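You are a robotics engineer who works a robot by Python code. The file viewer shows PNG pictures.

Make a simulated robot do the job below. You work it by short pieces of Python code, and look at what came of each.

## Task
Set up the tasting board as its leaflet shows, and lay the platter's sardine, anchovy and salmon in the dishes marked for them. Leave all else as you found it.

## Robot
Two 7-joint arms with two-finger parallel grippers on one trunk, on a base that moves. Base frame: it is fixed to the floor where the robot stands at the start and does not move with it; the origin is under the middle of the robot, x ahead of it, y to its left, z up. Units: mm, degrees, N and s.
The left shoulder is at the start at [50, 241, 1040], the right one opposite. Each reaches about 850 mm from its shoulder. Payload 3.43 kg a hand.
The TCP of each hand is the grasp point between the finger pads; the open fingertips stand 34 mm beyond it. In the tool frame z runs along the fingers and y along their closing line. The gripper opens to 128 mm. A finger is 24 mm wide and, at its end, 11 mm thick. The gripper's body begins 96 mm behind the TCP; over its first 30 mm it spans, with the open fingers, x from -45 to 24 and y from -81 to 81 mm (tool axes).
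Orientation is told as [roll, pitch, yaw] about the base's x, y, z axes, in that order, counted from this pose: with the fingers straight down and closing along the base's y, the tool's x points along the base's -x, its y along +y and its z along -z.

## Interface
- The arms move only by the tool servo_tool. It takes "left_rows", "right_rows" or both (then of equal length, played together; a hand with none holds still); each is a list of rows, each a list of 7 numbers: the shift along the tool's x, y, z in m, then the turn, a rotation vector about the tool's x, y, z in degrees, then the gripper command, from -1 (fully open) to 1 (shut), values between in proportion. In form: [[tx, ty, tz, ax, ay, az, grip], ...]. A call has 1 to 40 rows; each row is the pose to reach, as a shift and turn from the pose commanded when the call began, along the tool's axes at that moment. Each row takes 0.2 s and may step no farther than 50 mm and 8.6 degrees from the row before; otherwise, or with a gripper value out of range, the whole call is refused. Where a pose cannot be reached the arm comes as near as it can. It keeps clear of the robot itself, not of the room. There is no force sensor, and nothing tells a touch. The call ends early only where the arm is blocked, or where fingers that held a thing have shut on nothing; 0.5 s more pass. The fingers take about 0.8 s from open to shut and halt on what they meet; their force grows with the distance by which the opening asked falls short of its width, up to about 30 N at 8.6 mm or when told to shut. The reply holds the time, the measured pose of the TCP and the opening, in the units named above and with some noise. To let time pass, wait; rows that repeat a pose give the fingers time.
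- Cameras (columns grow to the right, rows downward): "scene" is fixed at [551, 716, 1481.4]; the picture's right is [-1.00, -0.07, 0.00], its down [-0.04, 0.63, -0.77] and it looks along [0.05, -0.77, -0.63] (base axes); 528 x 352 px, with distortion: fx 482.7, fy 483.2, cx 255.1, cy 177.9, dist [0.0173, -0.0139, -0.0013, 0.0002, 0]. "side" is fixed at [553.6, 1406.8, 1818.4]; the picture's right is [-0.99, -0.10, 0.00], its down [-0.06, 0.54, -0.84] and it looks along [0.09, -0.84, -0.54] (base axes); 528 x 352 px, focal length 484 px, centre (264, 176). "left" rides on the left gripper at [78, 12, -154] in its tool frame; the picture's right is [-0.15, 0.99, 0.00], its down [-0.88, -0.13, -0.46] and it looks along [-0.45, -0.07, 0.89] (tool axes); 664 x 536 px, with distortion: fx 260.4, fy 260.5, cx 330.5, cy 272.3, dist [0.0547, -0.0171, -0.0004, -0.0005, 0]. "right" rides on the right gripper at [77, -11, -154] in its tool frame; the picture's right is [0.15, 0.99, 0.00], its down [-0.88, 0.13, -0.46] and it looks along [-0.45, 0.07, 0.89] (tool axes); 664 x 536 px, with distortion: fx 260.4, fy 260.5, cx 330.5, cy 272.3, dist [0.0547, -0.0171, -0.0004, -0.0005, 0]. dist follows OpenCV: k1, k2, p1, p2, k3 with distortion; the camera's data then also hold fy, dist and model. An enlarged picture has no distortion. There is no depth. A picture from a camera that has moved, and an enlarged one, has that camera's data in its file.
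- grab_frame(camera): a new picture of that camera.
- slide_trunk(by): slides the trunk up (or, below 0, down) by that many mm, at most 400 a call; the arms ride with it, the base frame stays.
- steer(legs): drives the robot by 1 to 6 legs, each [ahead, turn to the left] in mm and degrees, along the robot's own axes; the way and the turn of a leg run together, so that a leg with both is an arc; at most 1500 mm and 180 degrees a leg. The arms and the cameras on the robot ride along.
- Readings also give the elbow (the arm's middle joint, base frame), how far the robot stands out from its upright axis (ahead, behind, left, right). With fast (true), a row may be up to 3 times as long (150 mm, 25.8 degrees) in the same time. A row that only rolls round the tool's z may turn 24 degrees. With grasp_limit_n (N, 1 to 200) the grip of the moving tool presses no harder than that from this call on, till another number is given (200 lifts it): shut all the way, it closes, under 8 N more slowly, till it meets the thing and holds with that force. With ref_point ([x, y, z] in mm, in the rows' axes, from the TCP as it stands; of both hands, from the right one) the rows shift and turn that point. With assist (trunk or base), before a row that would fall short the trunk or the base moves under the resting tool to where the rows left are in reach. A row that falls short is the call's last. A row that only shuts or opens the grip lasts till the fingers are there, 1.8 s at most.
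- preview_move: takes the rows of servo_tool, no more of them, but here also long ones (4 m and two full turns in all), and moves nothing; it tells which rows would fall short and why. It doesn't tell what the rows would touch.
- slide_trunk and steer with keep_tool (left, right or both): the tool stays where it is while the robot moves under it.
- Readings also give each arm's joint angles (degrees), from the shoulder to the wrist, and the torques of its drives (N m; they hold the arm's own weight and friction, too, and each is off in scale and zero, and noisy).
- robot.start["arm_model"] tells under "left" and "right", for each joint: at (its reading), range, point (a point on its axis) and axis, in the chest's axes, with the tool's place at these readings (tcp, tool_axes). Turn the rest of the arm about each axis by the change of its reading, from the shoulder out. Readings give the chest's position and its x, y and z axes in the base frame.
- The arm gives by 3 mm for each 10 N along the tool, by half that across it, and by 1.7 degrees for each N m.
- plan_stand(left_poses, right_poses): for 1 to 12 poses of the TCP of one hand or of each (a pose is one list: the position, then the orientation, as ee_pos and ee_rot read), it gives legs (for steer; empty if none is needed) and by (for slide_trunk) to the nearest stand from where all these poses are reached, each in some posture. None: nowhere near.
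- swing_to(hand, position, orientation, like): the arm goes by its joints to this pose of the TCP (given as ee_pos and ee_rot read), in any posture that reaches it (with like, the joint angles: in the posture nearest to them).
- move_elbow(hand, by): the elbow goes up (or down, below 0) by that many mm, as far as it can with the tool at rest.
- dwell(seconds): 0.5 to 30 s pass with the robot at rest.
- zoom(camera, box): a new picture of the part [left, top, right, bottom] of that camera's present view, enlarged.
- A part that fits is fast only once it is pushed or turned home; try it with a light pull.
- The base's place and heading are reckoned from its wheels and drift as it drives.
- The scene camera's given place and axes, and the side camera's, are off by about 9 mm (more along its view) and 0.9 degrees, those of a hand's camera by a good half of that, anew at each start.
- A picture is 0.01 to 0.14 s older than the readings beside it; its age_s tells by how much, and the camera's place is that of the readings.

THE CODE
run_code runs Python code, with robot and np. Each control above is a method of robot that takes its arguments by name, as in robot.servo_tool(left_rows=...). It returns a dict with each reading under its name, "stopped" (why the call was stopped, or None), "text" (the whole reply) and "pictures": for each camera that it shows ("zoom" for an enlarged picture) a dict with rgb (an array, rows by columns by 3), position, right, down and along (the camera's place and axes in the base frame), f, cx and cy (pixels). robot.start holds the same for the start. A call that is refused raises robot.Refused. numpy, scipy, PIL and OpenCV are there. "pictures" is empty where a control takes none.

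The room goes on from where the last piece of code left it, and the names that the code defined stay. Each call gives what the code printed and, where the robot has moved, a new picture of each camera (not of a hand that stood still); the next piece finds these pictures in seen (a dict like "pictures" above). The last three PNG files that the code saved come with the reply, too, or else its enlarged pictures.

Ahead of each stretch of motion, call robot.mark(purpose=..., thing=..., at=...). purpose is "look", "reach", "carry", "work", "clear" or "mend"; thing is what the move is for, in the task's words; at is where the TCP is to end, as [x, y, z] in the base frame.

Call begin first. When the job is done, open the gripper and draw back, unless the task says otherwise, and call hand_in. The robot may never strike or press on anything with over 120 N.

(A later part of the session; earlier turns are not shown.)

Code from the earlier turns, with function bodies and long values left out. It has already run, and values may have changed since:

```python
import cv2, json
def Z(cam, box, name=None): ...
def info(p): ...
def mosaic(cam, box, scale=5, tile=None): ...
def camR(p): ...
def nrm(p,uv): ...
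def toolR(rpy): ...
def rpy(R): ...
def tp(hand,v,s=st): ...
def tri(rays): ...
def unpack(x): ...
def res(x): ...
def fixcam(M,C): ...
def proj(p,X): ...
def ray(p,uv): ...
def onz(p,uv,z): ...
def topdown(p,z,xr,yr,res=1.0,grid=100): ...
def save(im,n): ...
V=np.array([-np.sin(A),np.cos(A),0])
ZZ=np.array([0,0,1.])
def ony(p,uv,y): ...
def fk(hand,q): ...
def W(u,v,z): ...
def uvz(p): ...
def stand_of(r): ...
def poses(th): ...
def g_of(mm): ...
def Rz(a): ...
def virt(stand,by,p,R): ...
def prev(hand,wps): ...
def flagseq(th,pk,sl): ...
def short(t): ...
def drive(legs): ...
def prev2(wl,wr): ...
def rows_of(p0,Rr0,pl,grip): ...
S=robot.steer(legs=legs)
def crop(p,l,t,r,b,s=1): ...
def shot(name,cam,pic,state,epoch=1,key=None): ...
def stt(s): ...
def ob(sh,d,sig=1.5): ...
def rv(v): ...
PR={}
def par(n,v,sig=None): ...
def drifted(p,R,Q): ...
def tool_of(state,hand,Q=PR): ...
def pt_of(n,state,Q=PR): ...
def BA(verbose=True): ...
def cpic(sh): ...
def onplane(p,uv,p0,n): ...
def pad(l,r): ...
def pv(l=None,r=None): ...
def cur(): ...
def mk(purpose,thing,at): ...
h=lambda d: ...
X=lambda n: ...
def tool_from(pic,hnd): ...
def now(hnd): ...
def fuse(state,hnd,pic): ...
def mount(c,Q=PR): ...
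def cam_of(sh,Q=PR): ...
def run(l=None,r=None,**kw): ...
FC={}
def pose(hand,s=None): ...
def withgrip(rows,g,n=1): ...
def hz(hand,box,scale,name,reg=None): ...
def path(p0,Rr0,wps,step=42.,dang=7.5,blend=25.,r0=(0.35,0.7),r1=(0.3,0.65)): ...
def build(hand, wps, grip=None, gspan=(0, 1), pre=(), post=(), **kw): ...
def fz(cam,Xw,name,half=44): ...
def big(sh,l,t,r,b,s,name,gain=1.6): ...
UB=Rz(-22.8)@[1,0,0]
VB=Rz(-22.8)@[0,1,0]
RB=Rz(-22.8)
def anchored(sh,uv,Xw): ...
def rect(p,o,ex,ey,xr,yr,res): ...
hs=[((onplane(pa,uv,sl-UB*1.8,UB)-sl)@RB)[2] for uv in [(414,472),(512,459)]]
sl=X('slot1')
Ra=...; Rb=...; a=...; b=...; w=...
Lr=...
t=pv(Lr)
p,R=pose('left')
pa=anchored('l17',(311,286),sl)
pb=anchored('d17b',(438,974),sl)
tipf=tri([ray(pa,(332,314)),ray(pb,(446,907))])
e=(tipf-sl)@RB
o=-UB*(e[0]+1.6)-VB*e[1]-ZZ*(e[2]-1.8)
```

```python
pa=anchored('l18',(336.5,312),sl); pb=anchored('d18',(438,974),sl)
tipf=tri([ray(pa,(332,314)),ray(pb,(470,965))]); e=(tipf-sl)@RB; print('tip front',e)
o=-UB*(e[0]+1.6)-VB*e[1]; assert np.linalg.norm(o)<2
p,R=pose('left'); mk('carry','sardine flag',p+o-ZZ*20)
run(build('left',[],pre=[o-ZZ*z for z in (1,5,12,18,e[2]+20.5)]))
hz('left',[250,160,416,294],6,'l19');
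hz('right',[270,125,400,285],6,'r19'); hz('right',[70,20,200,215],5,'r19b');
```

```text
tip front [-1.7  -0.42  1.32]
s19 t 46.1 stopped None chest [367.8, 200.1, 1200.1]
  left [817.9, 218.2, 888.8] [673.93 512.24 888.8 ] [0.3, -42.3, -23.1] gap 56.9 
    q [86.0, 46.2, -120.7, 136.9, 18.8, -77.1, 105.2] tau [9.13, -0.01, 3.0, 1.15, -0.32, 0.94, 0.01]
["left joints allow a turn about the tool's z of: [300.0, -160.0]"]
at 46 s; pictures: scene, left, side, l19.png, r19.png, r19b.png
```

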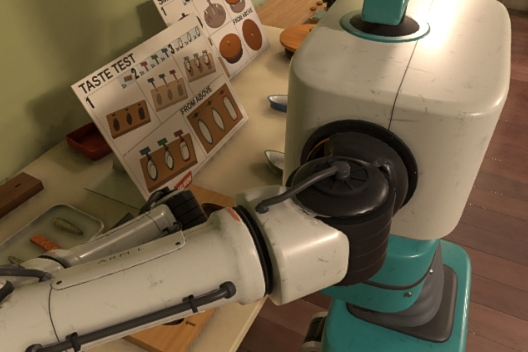

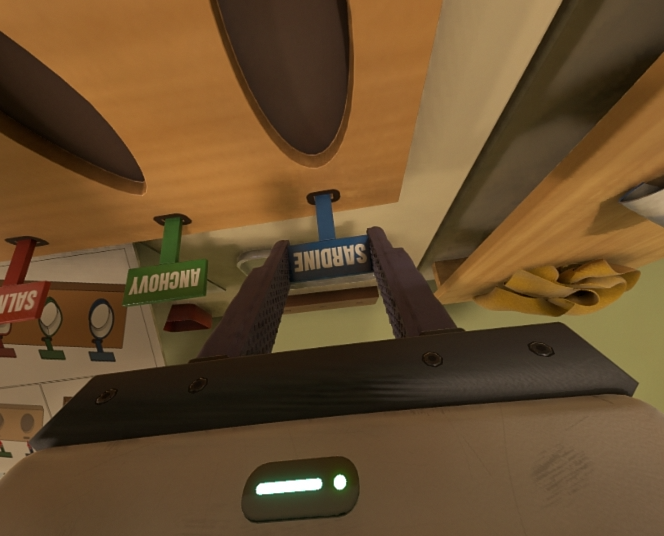

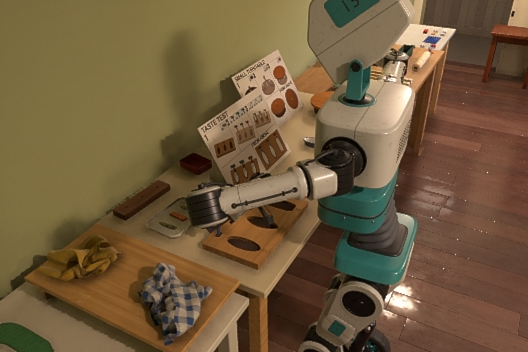

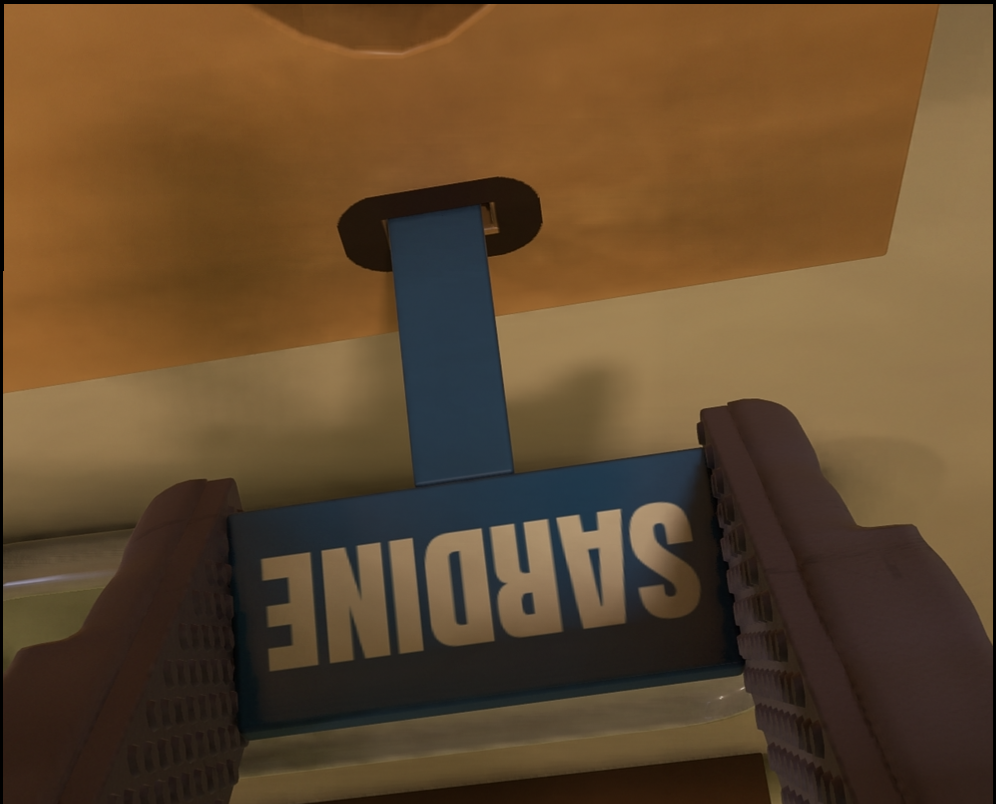

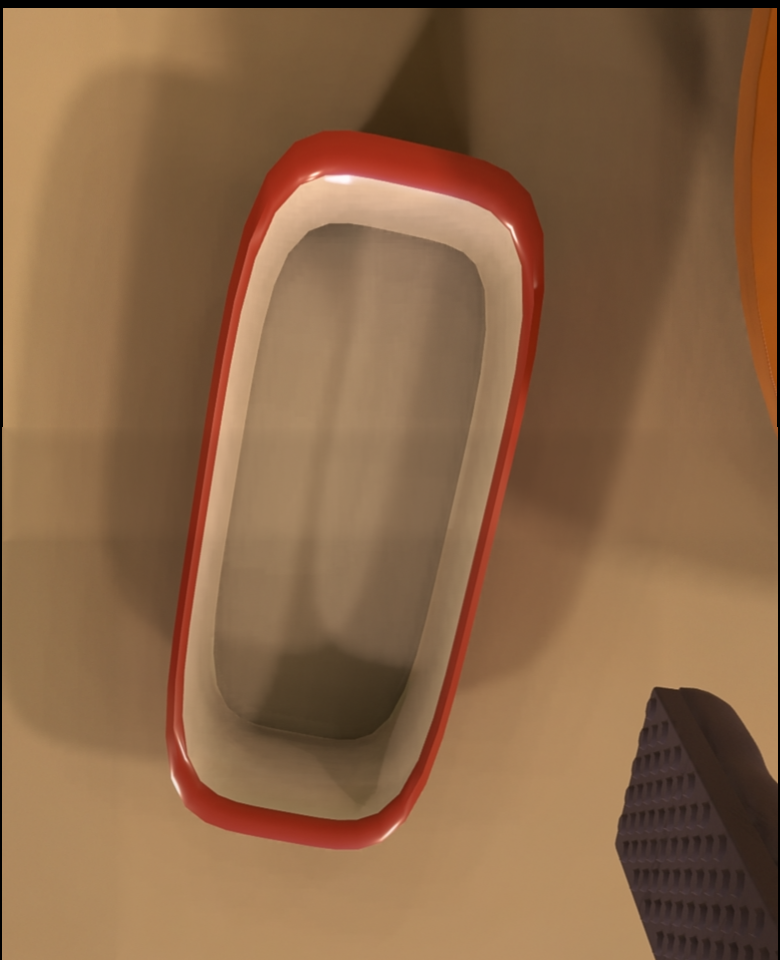

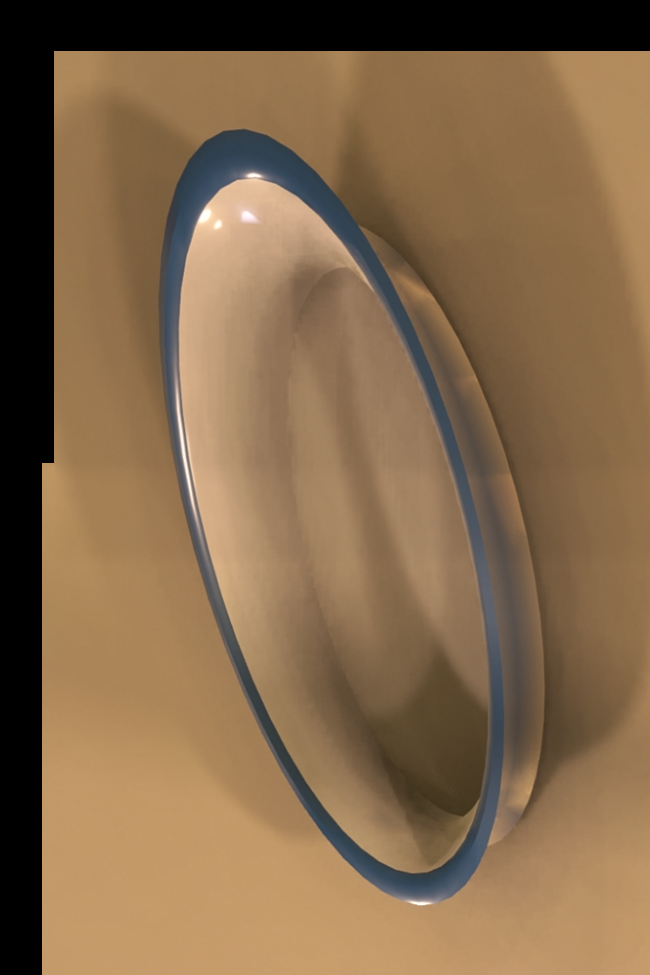

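```python
pa=anchored('l19',(440,224),sl)
print([((onplane(pa,uv,sl-UB*1.8,UB)-sl)@RB)[2] for uv in [(416,487),(514,473)]])
def td(sh,c,yaw,hw=45,hl=80,res=0.25,cross=True,gain=1.3):
    M=Rz(yaw); im=rect(cpic(sh),np.array(c,float),-M[:,1],M[:,0],(-hw,hw),(-hl,hl),res); im=(im*gain).clip(0,255).astype(np.uint8)
    if cross:
        ov=im.copy(); H,Wd=im.shape[:2]
        for t in range(-200,201,10):
            cv2.line(ov,(int(Wd/2+t/res),0),(int(Wd/2+t/res),H),(0,255,255) if t==0 else (255,255,255),1); cv2.line(ov,(0,int(H/2+t/res)),(Wd,int(H/2+t/res)),(0,255,255) if t==0 else (255,255,255),1)
        im=cv2.addWeighted(im,.75,ov,.25,0); cv2.line(im,(Wd//2-8,H//2),(Wd//2+8,H//2),(0,255,255)); cv2.line(im,(Wd//2,H//2-8),(Wd//2,H//2+8),(0,255,255))
    return im
ga=tri([ray(cpic('ML1'),(192,380)),ray(cpic('MR1'),(893,120)),ray(cpic('MD'),(1196,708))]); gb=tri([ray(cpic('ML1'),(260,724)),ray(cpic('MR1'),(785,487)),ray(cpic('MD'),(1059,648))]); print(ga,gb)
zr=(ga[2]+gb[2])/2
cg=(ga+gb)/2; yg=np.degrees(np.arctan2(*(gb-ga)[[1,0]])); print(cg,yg,np.linalg.norm(ga-gb))
ra,rb=onz(cpic('r19'),(280,840),zr),onz(cpic('r19'),(420,143),zr); cr=(ra+rb)/2; yr=np.degrees(np.arctan2(*(rb-ra)[[1,0]])); print(cr,yr)
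ba,bb=onz(cpic('r19b'),(440,902),zr),onz(cpic('r19b'),(225,131),zr); cb=(ba+bb)/2; yb=np.degrees(np.arctan2(*(bb-ba)[[1,0]])); print(cb,yb)
save(np.vstack([np.hstack([td(s_,cr,yr) for s_ in ['r19','MS']]+[td(s_,cg,yg) for s_ in ['ML1','MR1']]),np.hstack([td(s_,cb,yb) for s_ in ['r19b','MR1','MS']]+[td('MS',cg,yg)])]),'dishes.png')
WC={i:X('slot%d'%i)-UB*85 for i in (1,2,3)}
save(np.hstack([td('ML1',WC[1],-22.8),td('ML1',WC[2],-22.8),td('MR1',WC[3],-22.8),td('MS',WC[3],-22.8)]),'wells.png')
```

```text
[np.float64(37.963085435499465), np.float64(38.03386336537551)]
[ 478.02 -116.13  829.49] [ 579.77 -201.92  825.3 ]
[ 528.9  -159.03  827.4 ] -40.13373301545546 133.15111736418774
[ 411.21 -609.13  827.4 ] -21.141491242922626
[ 520.49 -440.46  827.4 ] -10.595049595932126
at 46 s; pictures: dishes.png, wells.png
```

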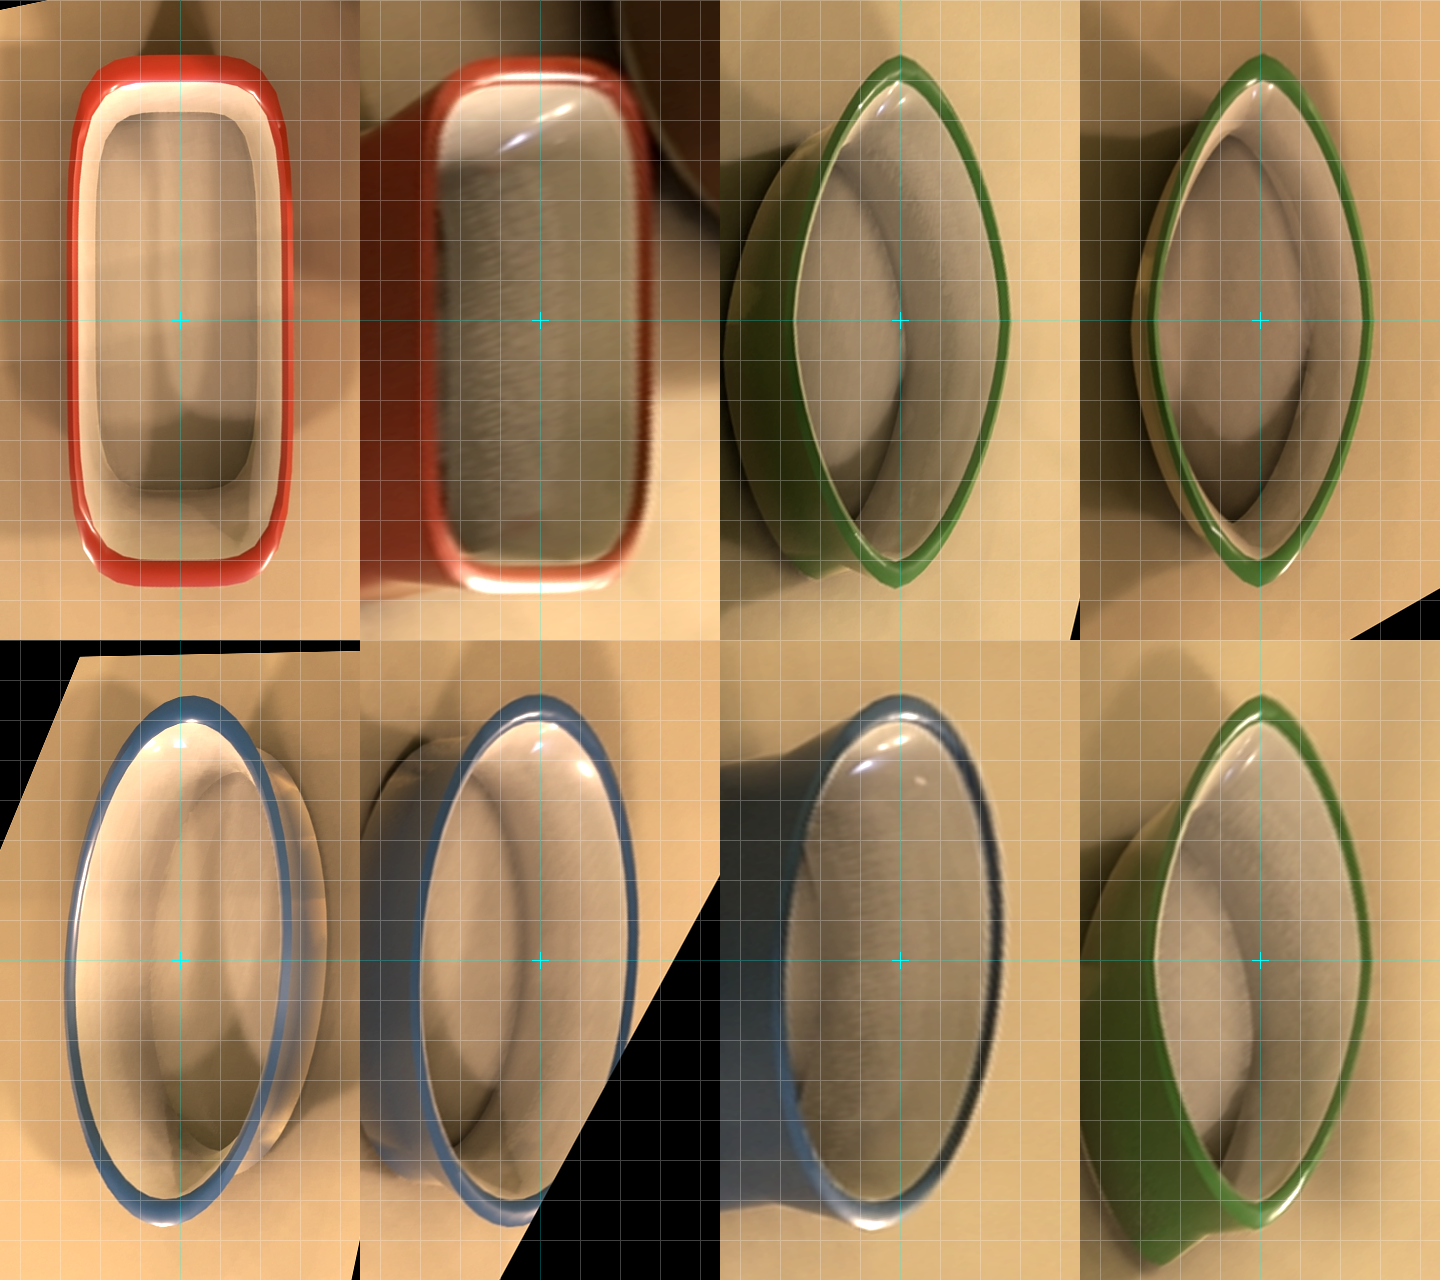

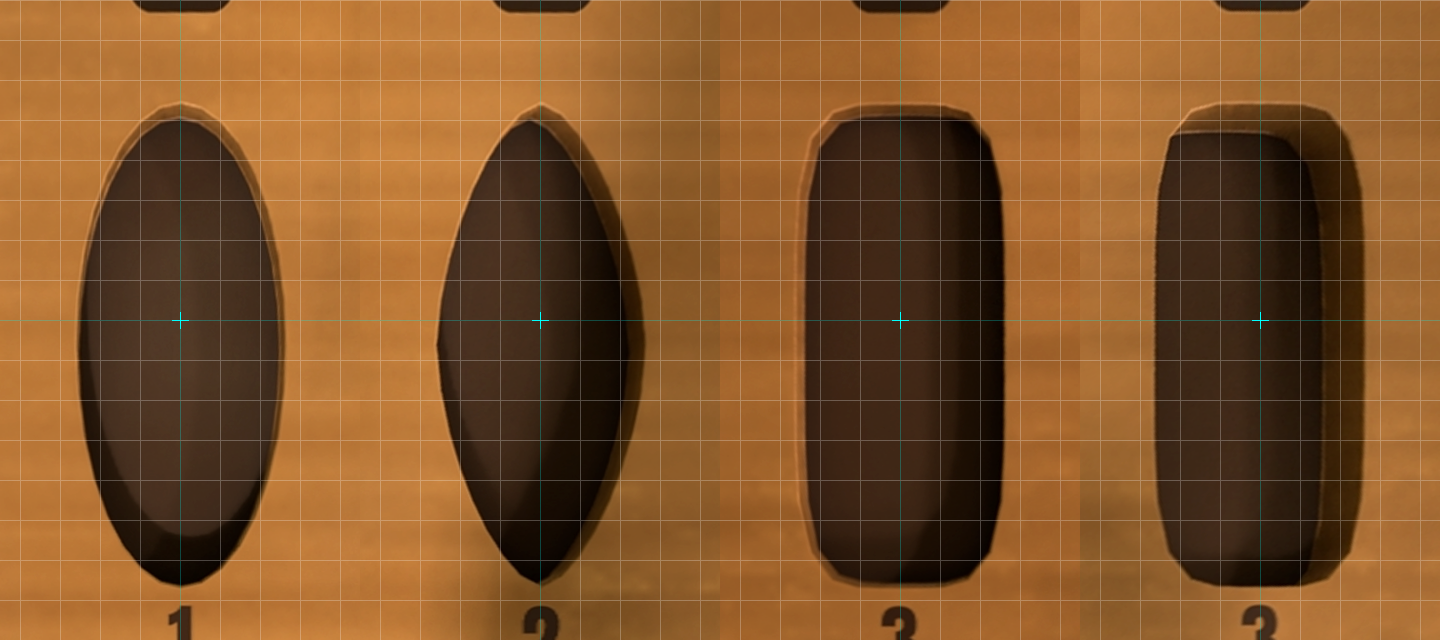

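```python
WC={i:X('slot%d'%i)-UB*91 -VB*0.15 for i in (1,2,3)}
yr=-21.0; yg=-40.6; yb=-13.7; cb=cb+Rz(yb)@[0,1.5,0]
def dseq(c,y,w,ti=0):
    R1=toolR([0,ti,y-180]); R2=toolR([0,ti,-202.8]); a=np.array([c[0],c[1],827.])-R1[:,2]*25; b=WC[w]+ZZ*14-R2[:,2]*25
    return [(a+ZZ*50,R1),(a,R1),(a+ZZ*70,R1),(b+ZZ*55,R2),(b,R2),(b+ZZ*40,R2)]
for lpos,th in [(W(860,535,930),15),(W(860,535,930),25),(W(860,600,950),15),(W(850,660,960),15)]:
    Rl=toolR([0,-th,-22.8]); print(uvz(lpos),th)
    L=rows_of(*pose('left'),[(pose('left')[0]+ZZ*50,pose('left')[1]),(lpos,Rl)],0)
    for nm,sq in [('red',dseq(cr,yr,3)),('green',dseq(cg,yg,2)),('green-6',dseq(cg,yg,2,-6)),('blue',dseq(cb,yb,1))]:
        print('   ',nm,short(pv(L,rows_of(*pose('right'),sq,0))))
```

```text
[860. 535. 930.] 15
    red ok
    green ok
    green-6 ok
    blue 5 the arm would meet the robot's body/18.0
[860. 535. 930.] 25
    red ok
    green ok
    green-6 ok
    blue 5 the arm would meet the robot's body/18.0
[860. 600. 950.] 15
    red ok
    green 3 joint 4 at its end (1 is at the shoulder/9.0
    green-6 ok
    blue 5 the arm would meet the robot's body/9.0
[850. 660. 960.] 15
    red ok
    green 3 joint 4 at its end (1 is at the shoulder/9.0
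    green-6 ok
    blue 5 the arm would meet the robot's body/9.0
at 46 s; pictures: scene, side
```

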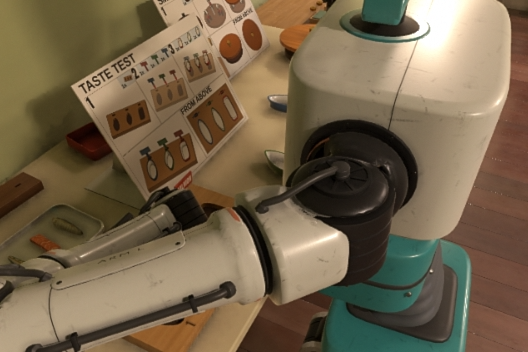

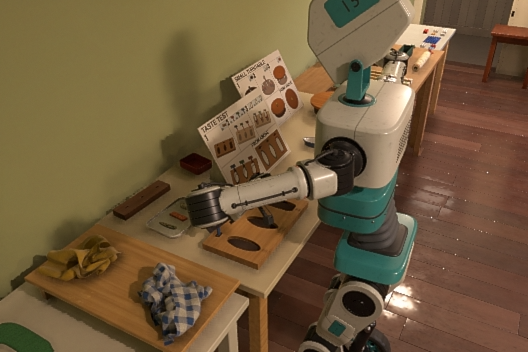

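```python
mk('clear','sardine flag',pose('left')[0])
run([[0,0,0,0,0,0,g_of(66)]]); assert S['left_finger_gap']>63
p,R=pose('left'); lpos=W(860,530,935); Rl=toolR([0,-15,-24])
Lr=build('left',[(p+ZZ*62+UB*10,R),(lpos,Rl)],pre=[ZZ*14,ZZ*38],grip=g_of(40),gspan=(0.5,1),blend=30)
R1=toolR([0,0,yr-180]); a=np.array([cr[0],cr[1],852.])
Rw=build('right',[(a+ZZ*45,R1),(a,R1)],grip=g_of(72),gspan=(0,0.5),step=22)
t=pv(Lr,Rw); print(t,len(Lr),len(Rw)); assert 'every row' in t
mk('reach','salmon dish',a); run(Lr,Rw); print(a)
hz('right',[230,130,430,370],4,'r21'); hz('left',[170,110,420,310],5,'l21');
save(td('r21',cr,yr),'t21.png')
```

```text
s20 t 47.0 stopped None chest [368.1, 199.9, 1200.0]
  left [818.1, 217.9, 886.2] [674.23 512.04 886.2 ] [0.0, -41.8, -22.8] gap 65.7 
    q [85.9, 46.4, -120.6, 136.6, 19.0, -76.4, 105.1] tau [12.28, 0.4, 4.5, 1.55, -0.61, -0.18, -0.06]
["left joints allow a turn about the tool's z of: [300.0, -160.0]"]
every row is in reach 9 7
s21 t 49.3 stopped None chest [368.0, 200.1, 1199.6]
  left [996.1, 163.9, 935.5] [859.41 529.62 935.5 ] [0.1, -15.1, -24.4] gap 40.0 
    q [96.1, 29.1, -106.8, 77.5, 87.6, -66.7, 44.4] tau [19.28, 0.63, 5.71, -1.42, -0.27, 0.38, 0.01]
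  right [411.8, -608.1, 851.3] [ 611.75 -406.36  851.3 ] [0.0, 0.2, 159.2] gap 70.9 
    q [81.3, 83.9, -109.2, 45.5, -70.1, 69.7, -39.6] tau [5.87, 2.42, 3.89, -2.22, -0.01, -0.01, -0.07]
["left joints allow a turn about the tool's z of: [210.0, -120.0]", "right joints allow a turn about the tool's z of: [210.0, -130.0]"]
[ 411.21 -609.13  852.  ]
at 49 s; pictures: scene, right, left, side, r21.png, l21.png, t21.png
```

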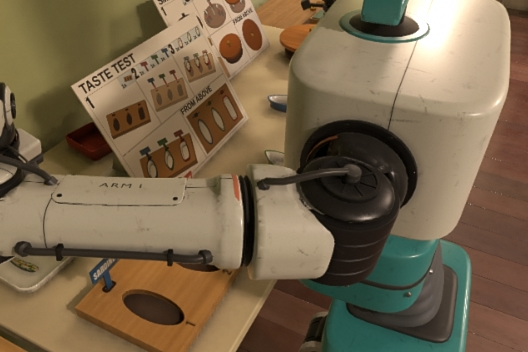

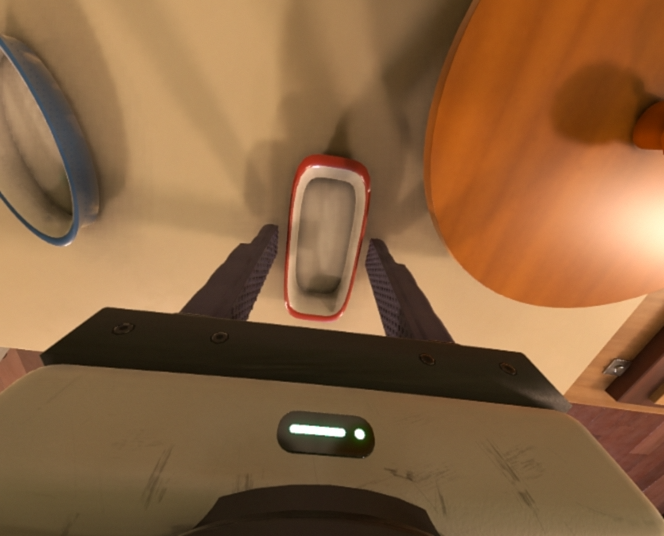

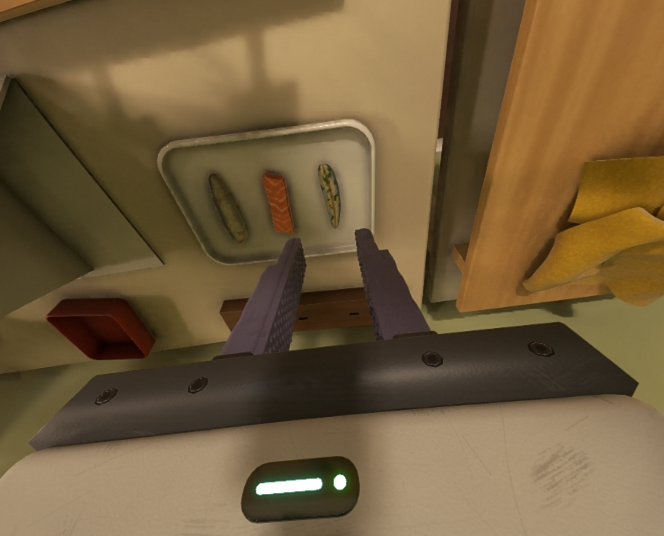

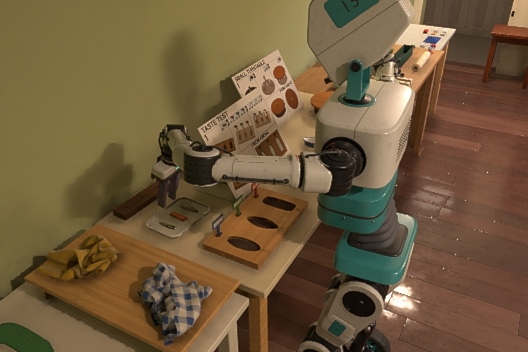

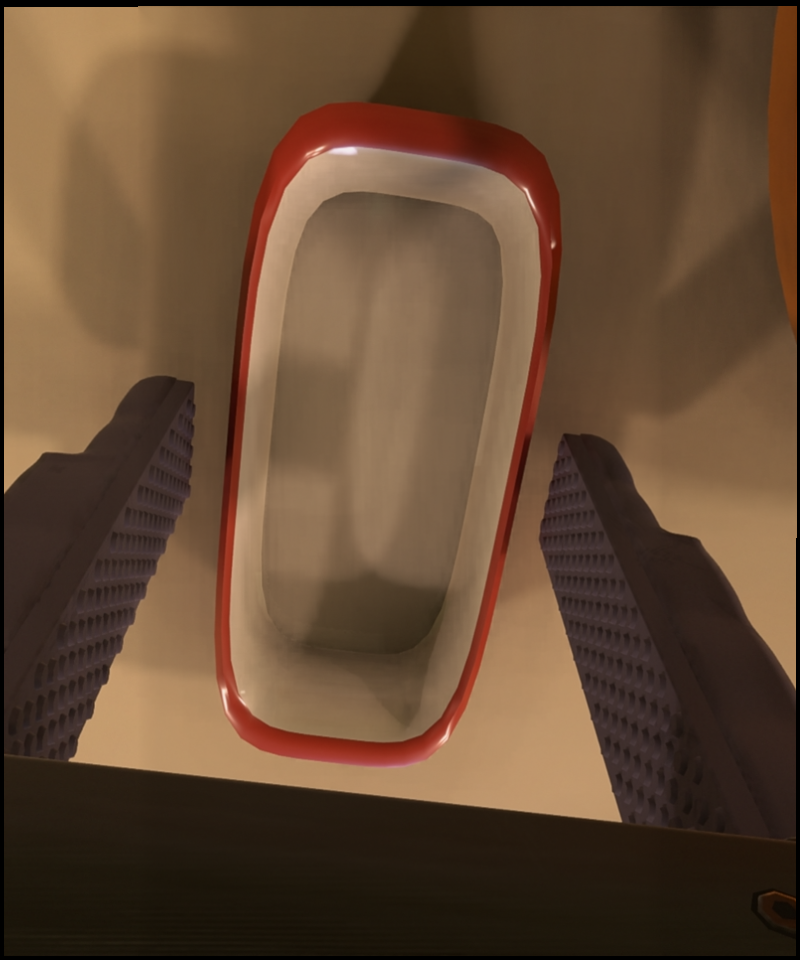

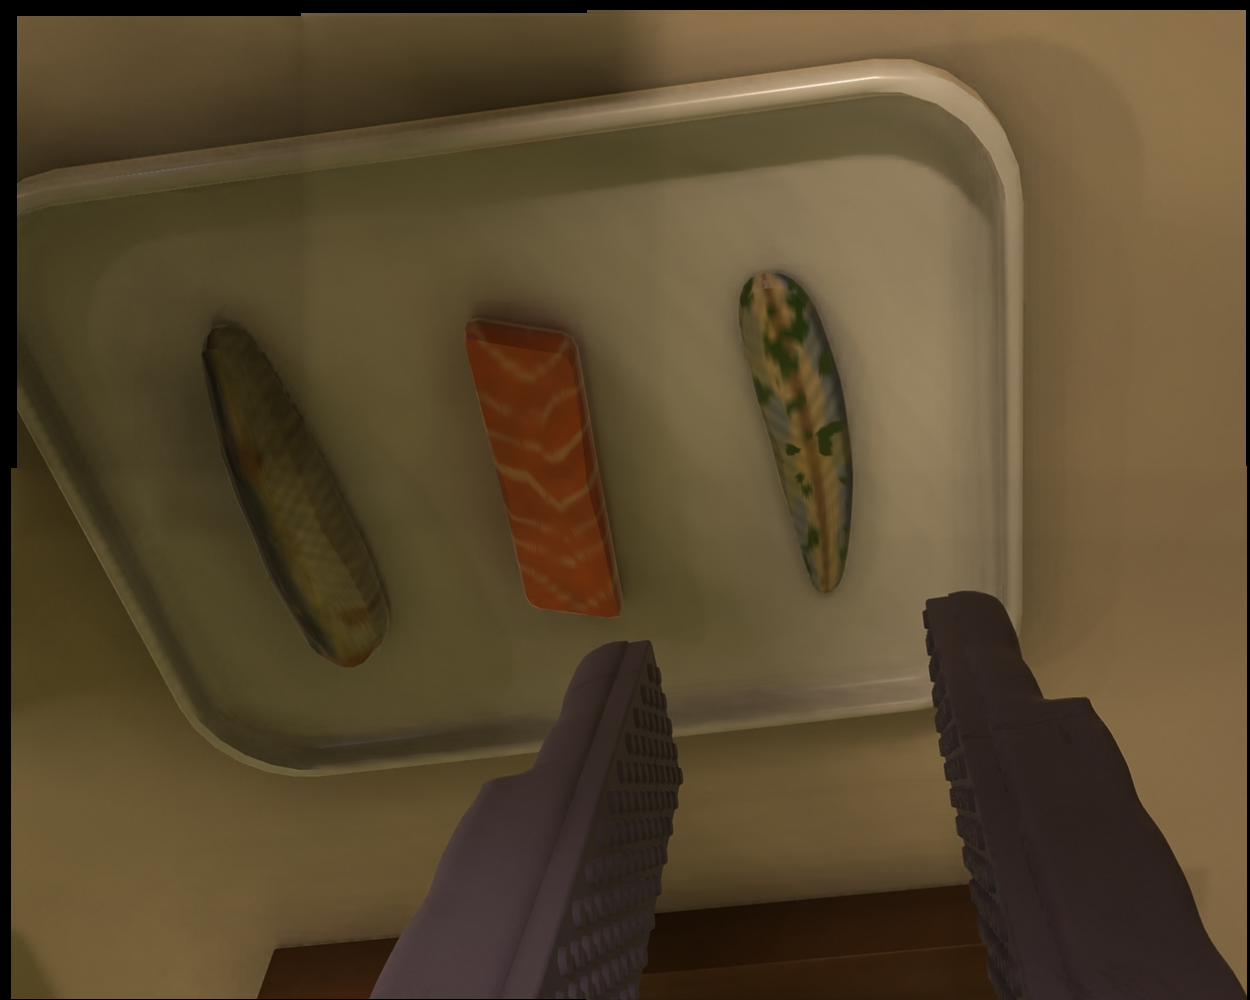

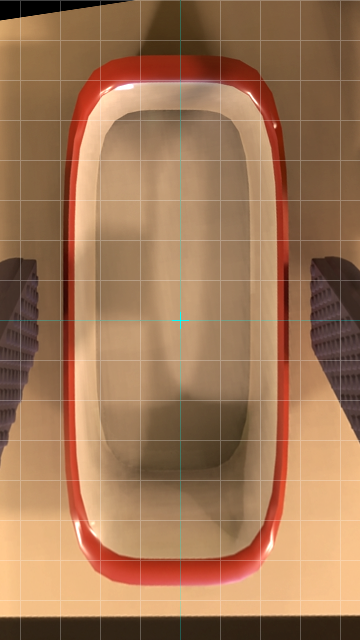

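```python
run(None,[[0,0,0,0,0,0,1]],grasp_limit_n=14)
assert 52<S['right_finger_gap']<58
p,R=pose('right'); R2=toolR([0,0,-202.8]); b=WC[3].copy(); b[2]=p[2]+24+5
Rw=build('right',[(p+ZZ*62+V*25,R),(W(600,230,915),R2),(b+ZZ*22,R2),(b,R2)],pre=[ZZ*8,ZZ*26],blend=40,r1=(0.12,0.35,0.7))
t=pv(None,Rw); print(t,len(Rw)); assert 'every row' in t
mk('carry','salmon dish',b); run(None,Rw); print(b)
hz('right',[150,40,480,370],4,'r23'); fz('side',WC[3]+ZZ*10,'d23');
```

```text
s22 t 50.6 stopped None chest [368.0, 199.9, 1199.6]
  right [411.8, -608.2, 851.3] [ 611.79 -406.45  851.3 ] [0.0, 0.2, 159.2] gap 56.7 
    q [81.4, 83.9, -109.2, 45.7, -70.2, 69.7, -39.6] tau [5.92, 1.84, 4.09, -2.76, 0.05, 0.06, -0.07]
["right joints allow a turn about the tool's z of: [210.0, -130.0]"]
every row is in reach 22
s23 t 55.4 stopped None chest [366.6, 199.2, 1198.4]
  right [653.1, 29.8, 880.8] [592.95 275.39 880.8 ] [-0.4, 0.2, 156.9] gap 56.7 
    q [84.9, 27.3, -101.5, 121.5, -101.4, 80.4, 100.0] tau [12.27, -0.92, 5.98, 0.43, 0.02, 0.01, -0.1]
["right joints allow a turn about the tool's z of: [70.0, -270.0]"]
[650.85  29.11 881.07]
at 55 s; pictures: scene, right, side, r23.png, d23.png
```

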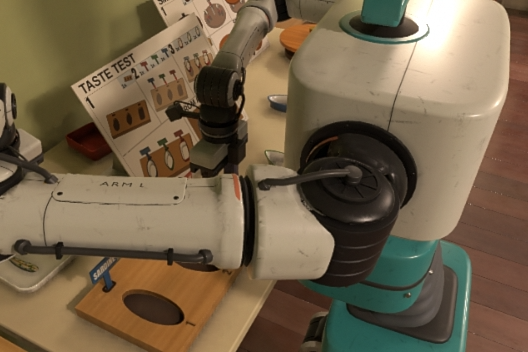

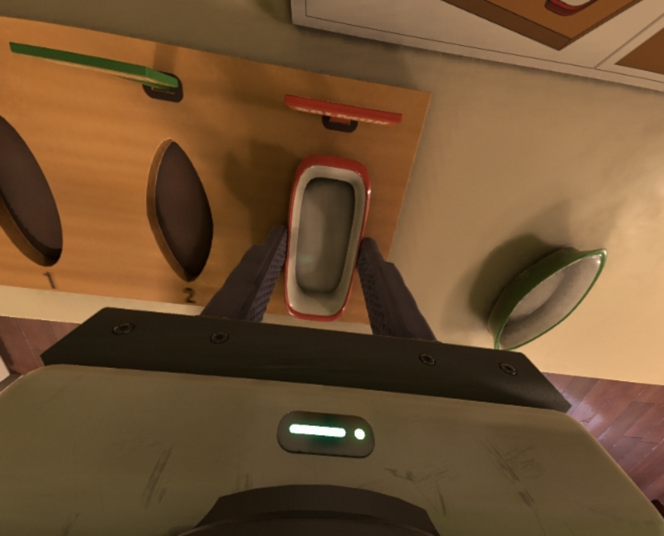

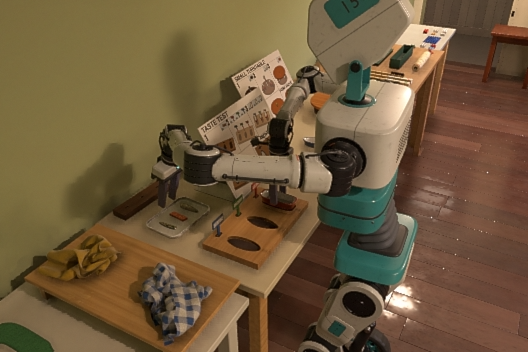

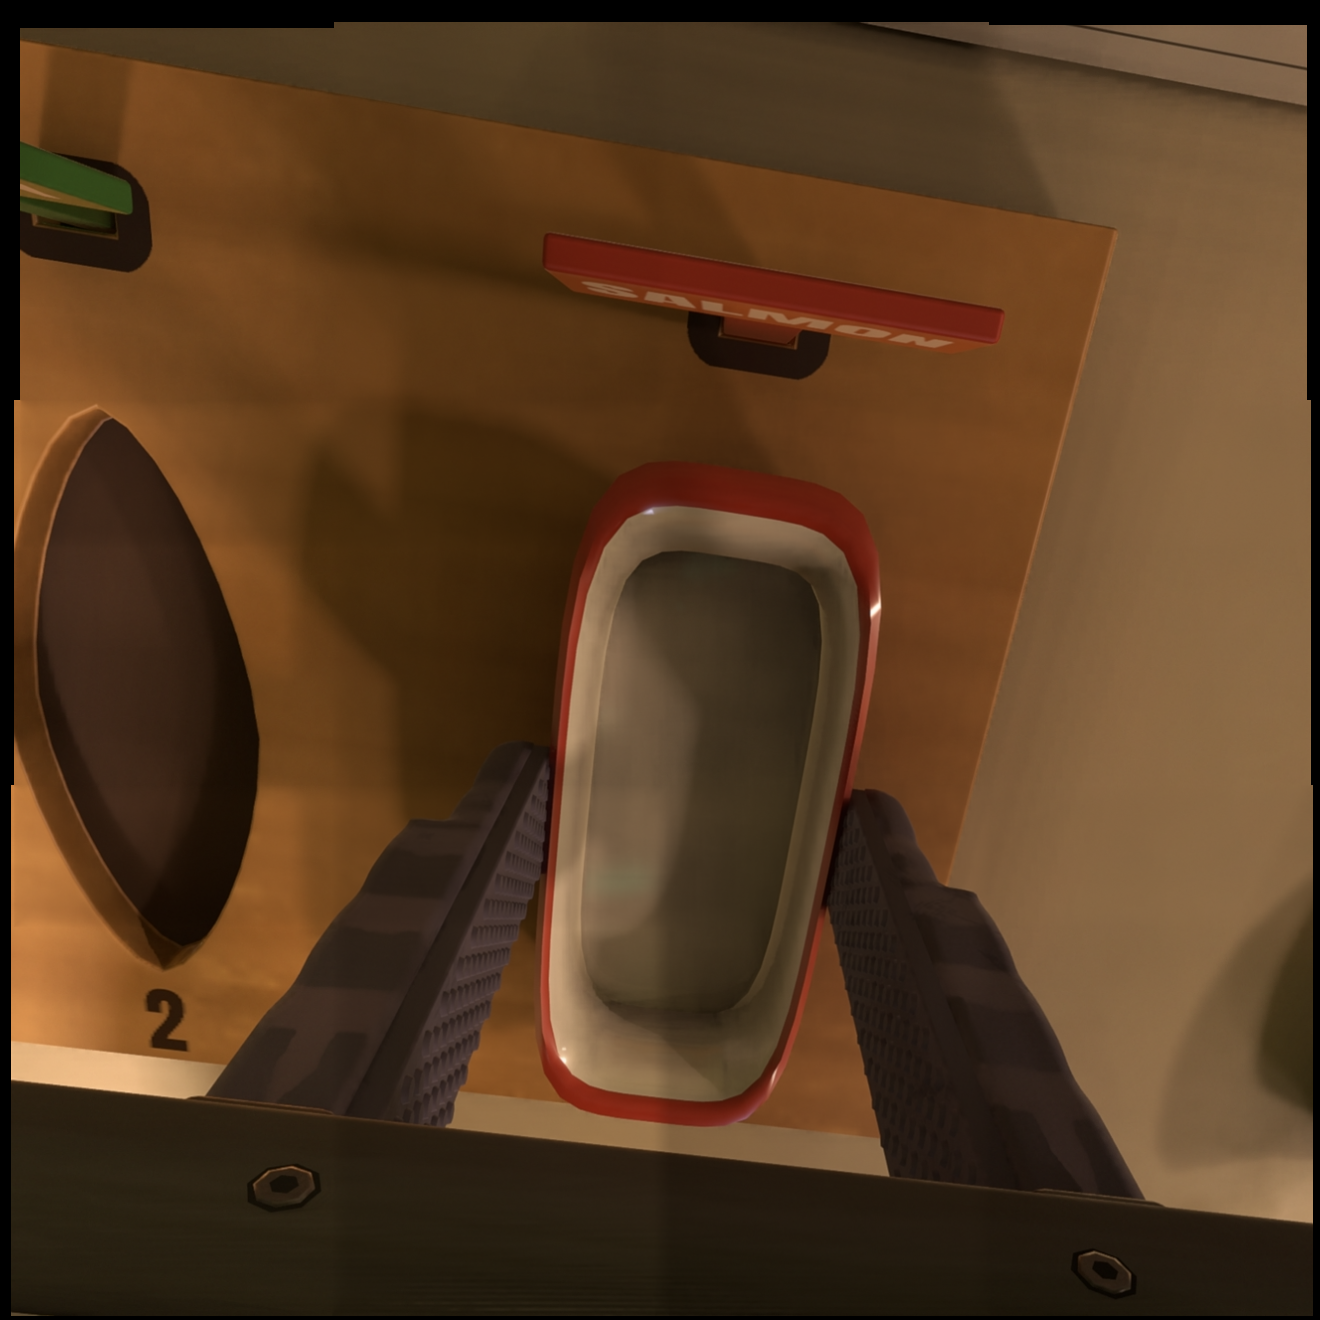

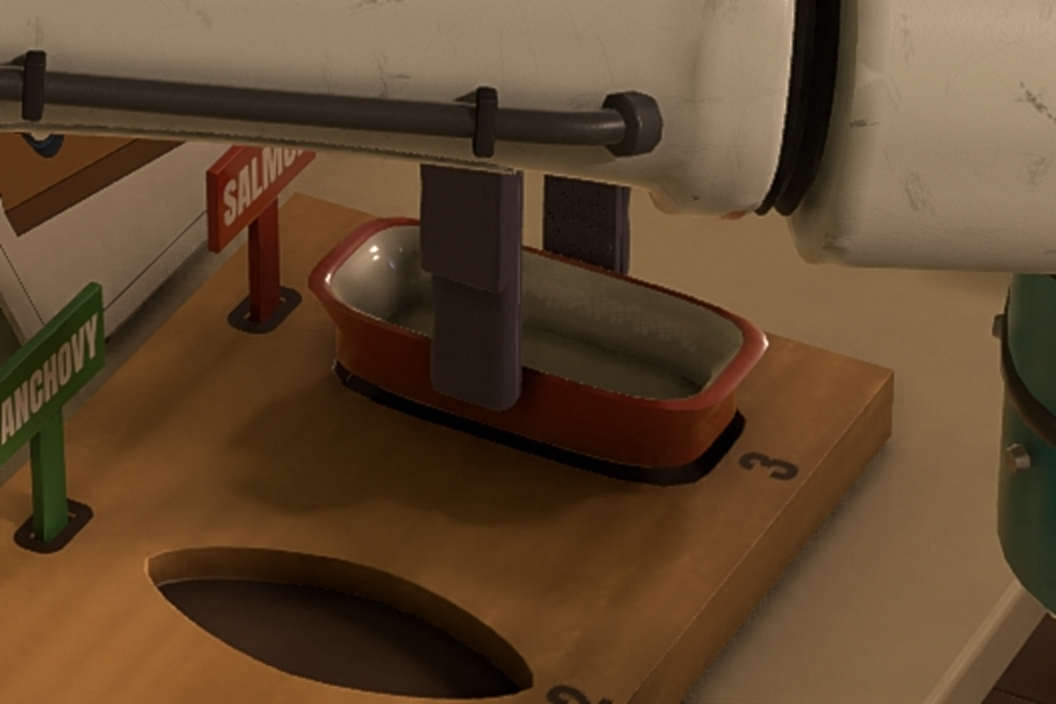

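```python
ob('ML1',{'w2f':(1148,741),'w2n':(1087,428)}); ob('MR1',{'w2f':(1615,760),'w2n':(1717,471)})
ob('r23',{'b_rb':(1117,229),'w2f':(97,405),'w2n':(166,969)},2)
sd=BA(); print(PR['right'],PR[('e','s23','right')])
WC={i:X('slot%d'%i)+(X('w2f')+X('w2n'))/2-X('slot2') for i in (1,2,3)}; print((WC[2]-X('slot2'))@RB)
WC={i:X('slot%d'%i)-UB*91 for i in (1,2,3)}; ZB=WC[1][2]; print(ZB)
p,R=pose('right'); print((p+R[:,2]*25-WC[3])@RB,rpy(R))
c=WC[3].copy(); c[2]=p[2]-24.5
save(np.hstack([td('r23',c,-22.8,res=.2),td('r23',WC[2],-22.8,res=.2),td('d23',c,-22.8,res=.2),td('d23',WC[3],-22.8,res=.2)]),'t23.png')
```

```text
cost 36.55421429073051 225
  big ML1 ('left', 't', -1, -1) [-0.01  2.58]
[ 4.04  5.5  -4.7   0.05  0.52  0.28] [-0.22  0.05  0.15  0.    0.01 -0.07]
[-90.92   0.44  -1.35]
825.2912677188124
[ 1.82  0.8  30.81] [ -0.29   0.11 156.81]
at 55 s; pictures: t23.png
```

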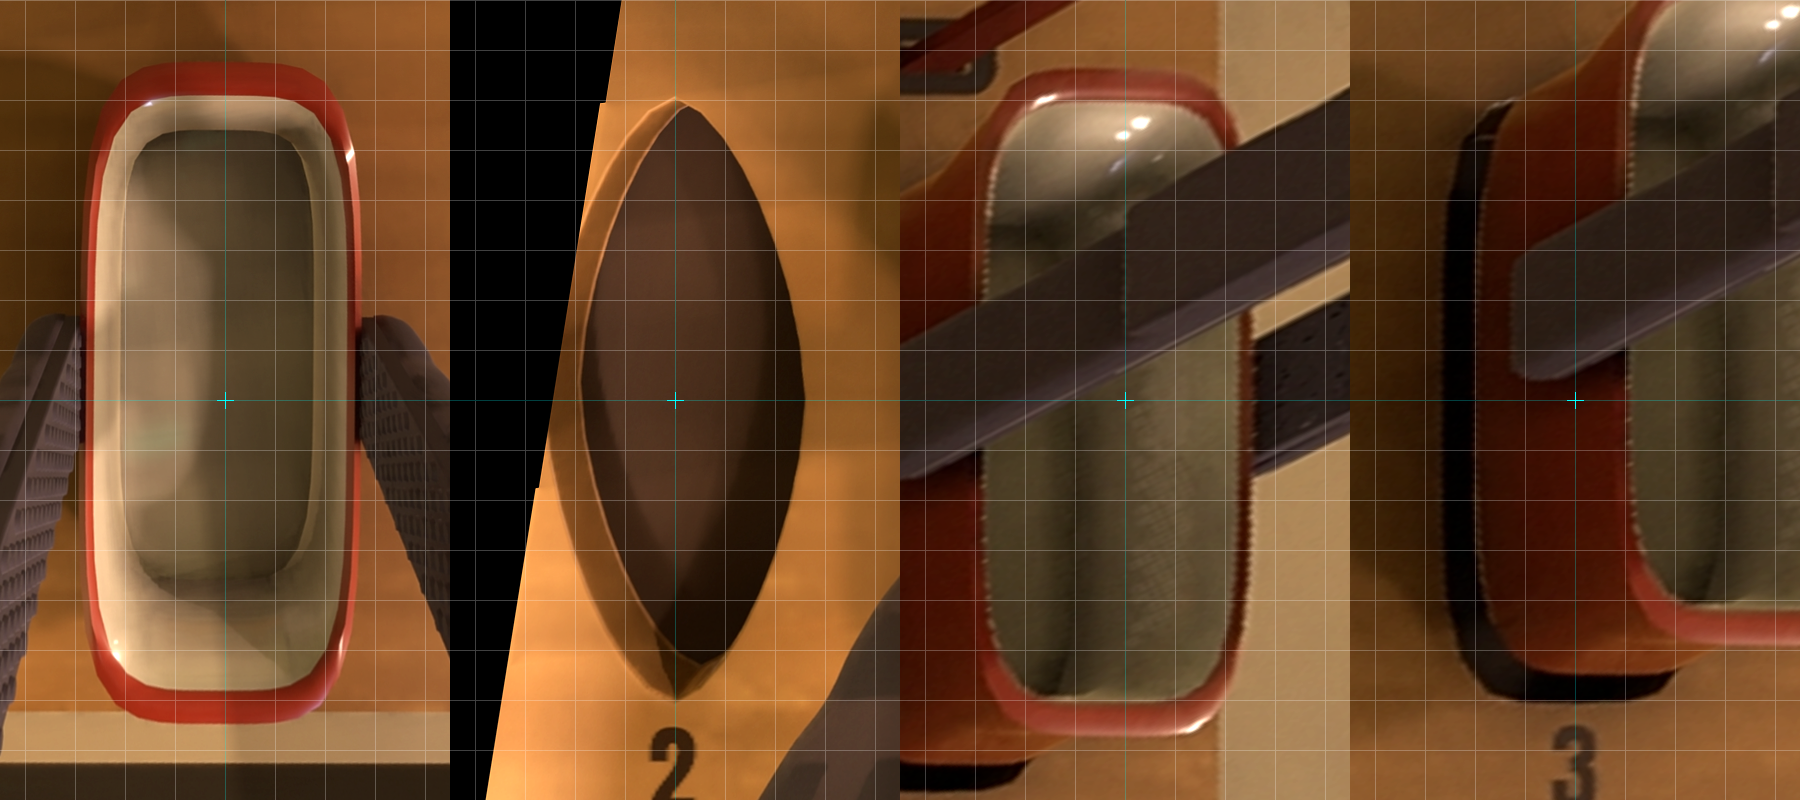

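```python
o=-UB*0.7-VB*0.8
mk('carry','salmon dish',p+o-ZZ*17.5)
run(None,build('right',[],pre=[o-ZZ*z for z in (3,8,14,18.5)]))
p,R=pose('right'); print((p+R[:,2]*25-WC[3])@RB,rpy(R))
hz('right',[470,225,630,370],5,'r24g'); fz('side',WC[3]+ZZ*10,'d24');
```

```text
s24 t 56.5 stopped None chest [367.2, 197.7, 1199.7]
  right [650.3, 27.9, 867.9] [591.08 272.57 867.9 ] [-0.2, 0.3, 156.9] gap 56.3 
    q [83.4, 27.0, -102.7, 120.8, -103.7, 79.6, 100.1] tau [8.6, -0.62, 3.13, 0.49, 0.12, -0.84, -0.01]
["right joints allow a turn about the tool's z of: [90.0, -270.0]"]
[ 0.68 -1.17 17.44] [ -0.09   0.29 156.87]
at 56 s; pictures: scene, right, side, r24g.png, d24.png
```

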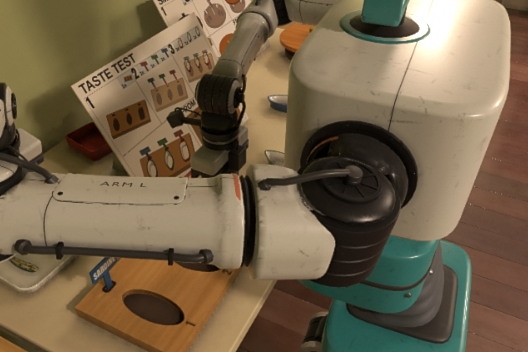

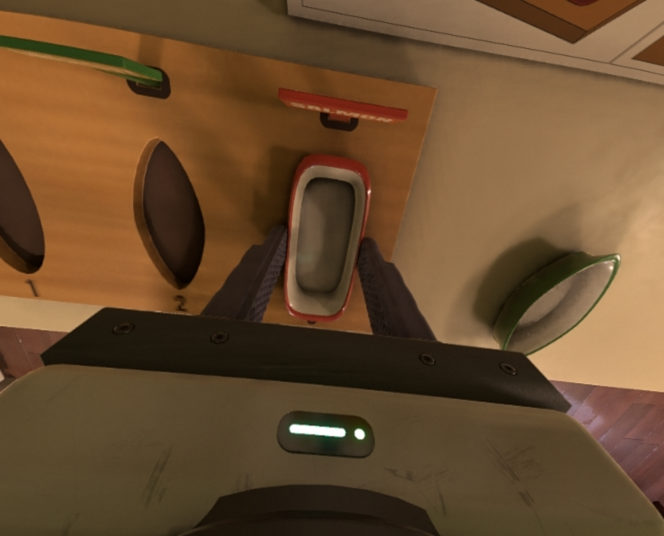

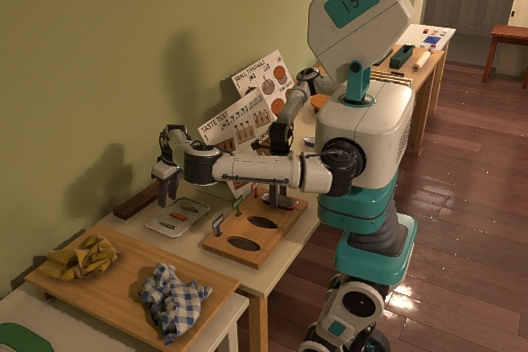

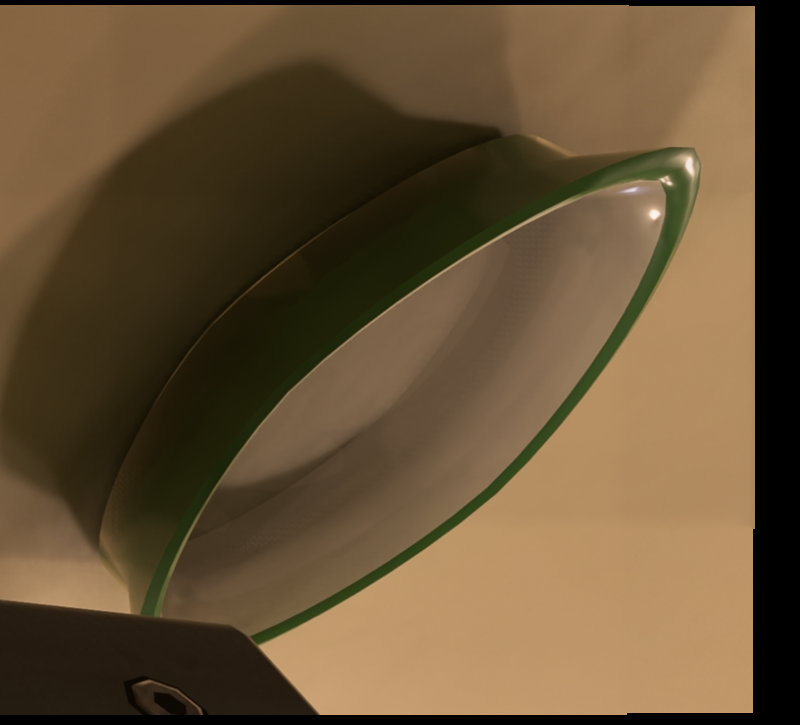

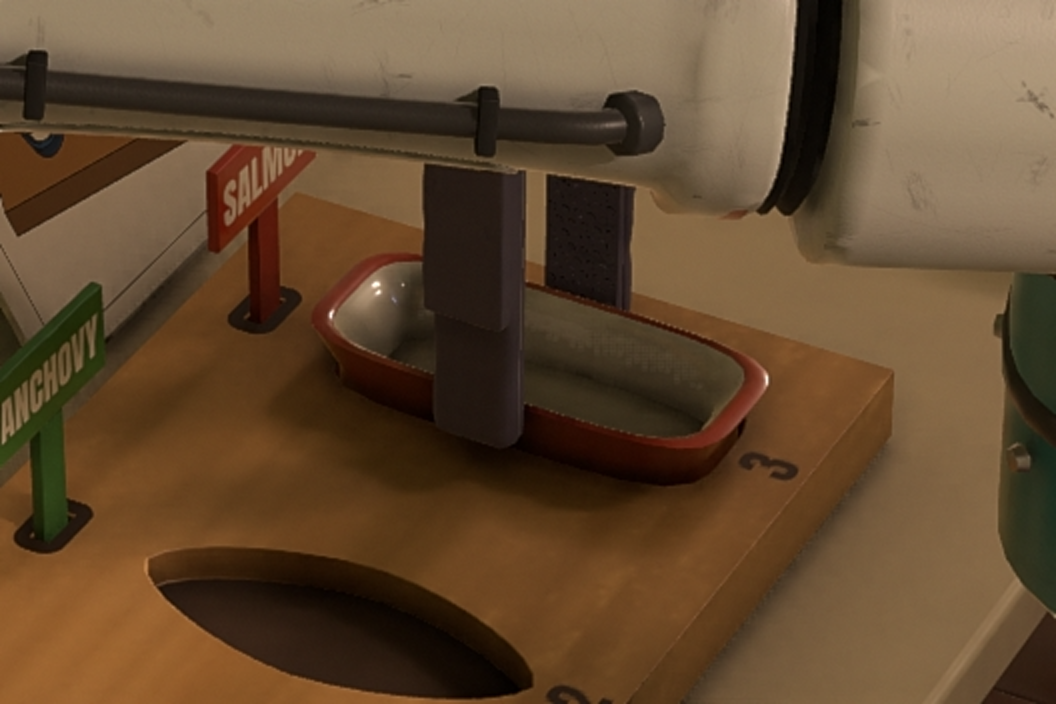

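```python
pc=cpic('l5'); t0_=onz(pc,(300,157),ZB)
for tp_ in [0,0.5,1,1.5]: print(tp_,(onplane(pc,(296,72),t0_-UB*tp_,UB)-t0_)@RB)
pc=cpic('l12'); 
q=tri([ray(cpic('l12'),(277,17)),ray(cpic('r23'),(110,419))]); q2=tri([ray(cpic('l12'),(287,97)),ray(cpic('r23'),(97,405))]); print((q-WC[2])@RB,(q2-WC[2])@RB)
```

```text
0 [  0.     0.5  -11.06]
0.5 [ -0.5    0.55 -10.61]
1 [ -1.     0.59 -10.16]
1.5 [-1.5   0.64 -9.71]
[57.79  0.96 -6.94] [60.83  0.05  0.51]
at 56 s; pictures: none, as the robot has not moved
```

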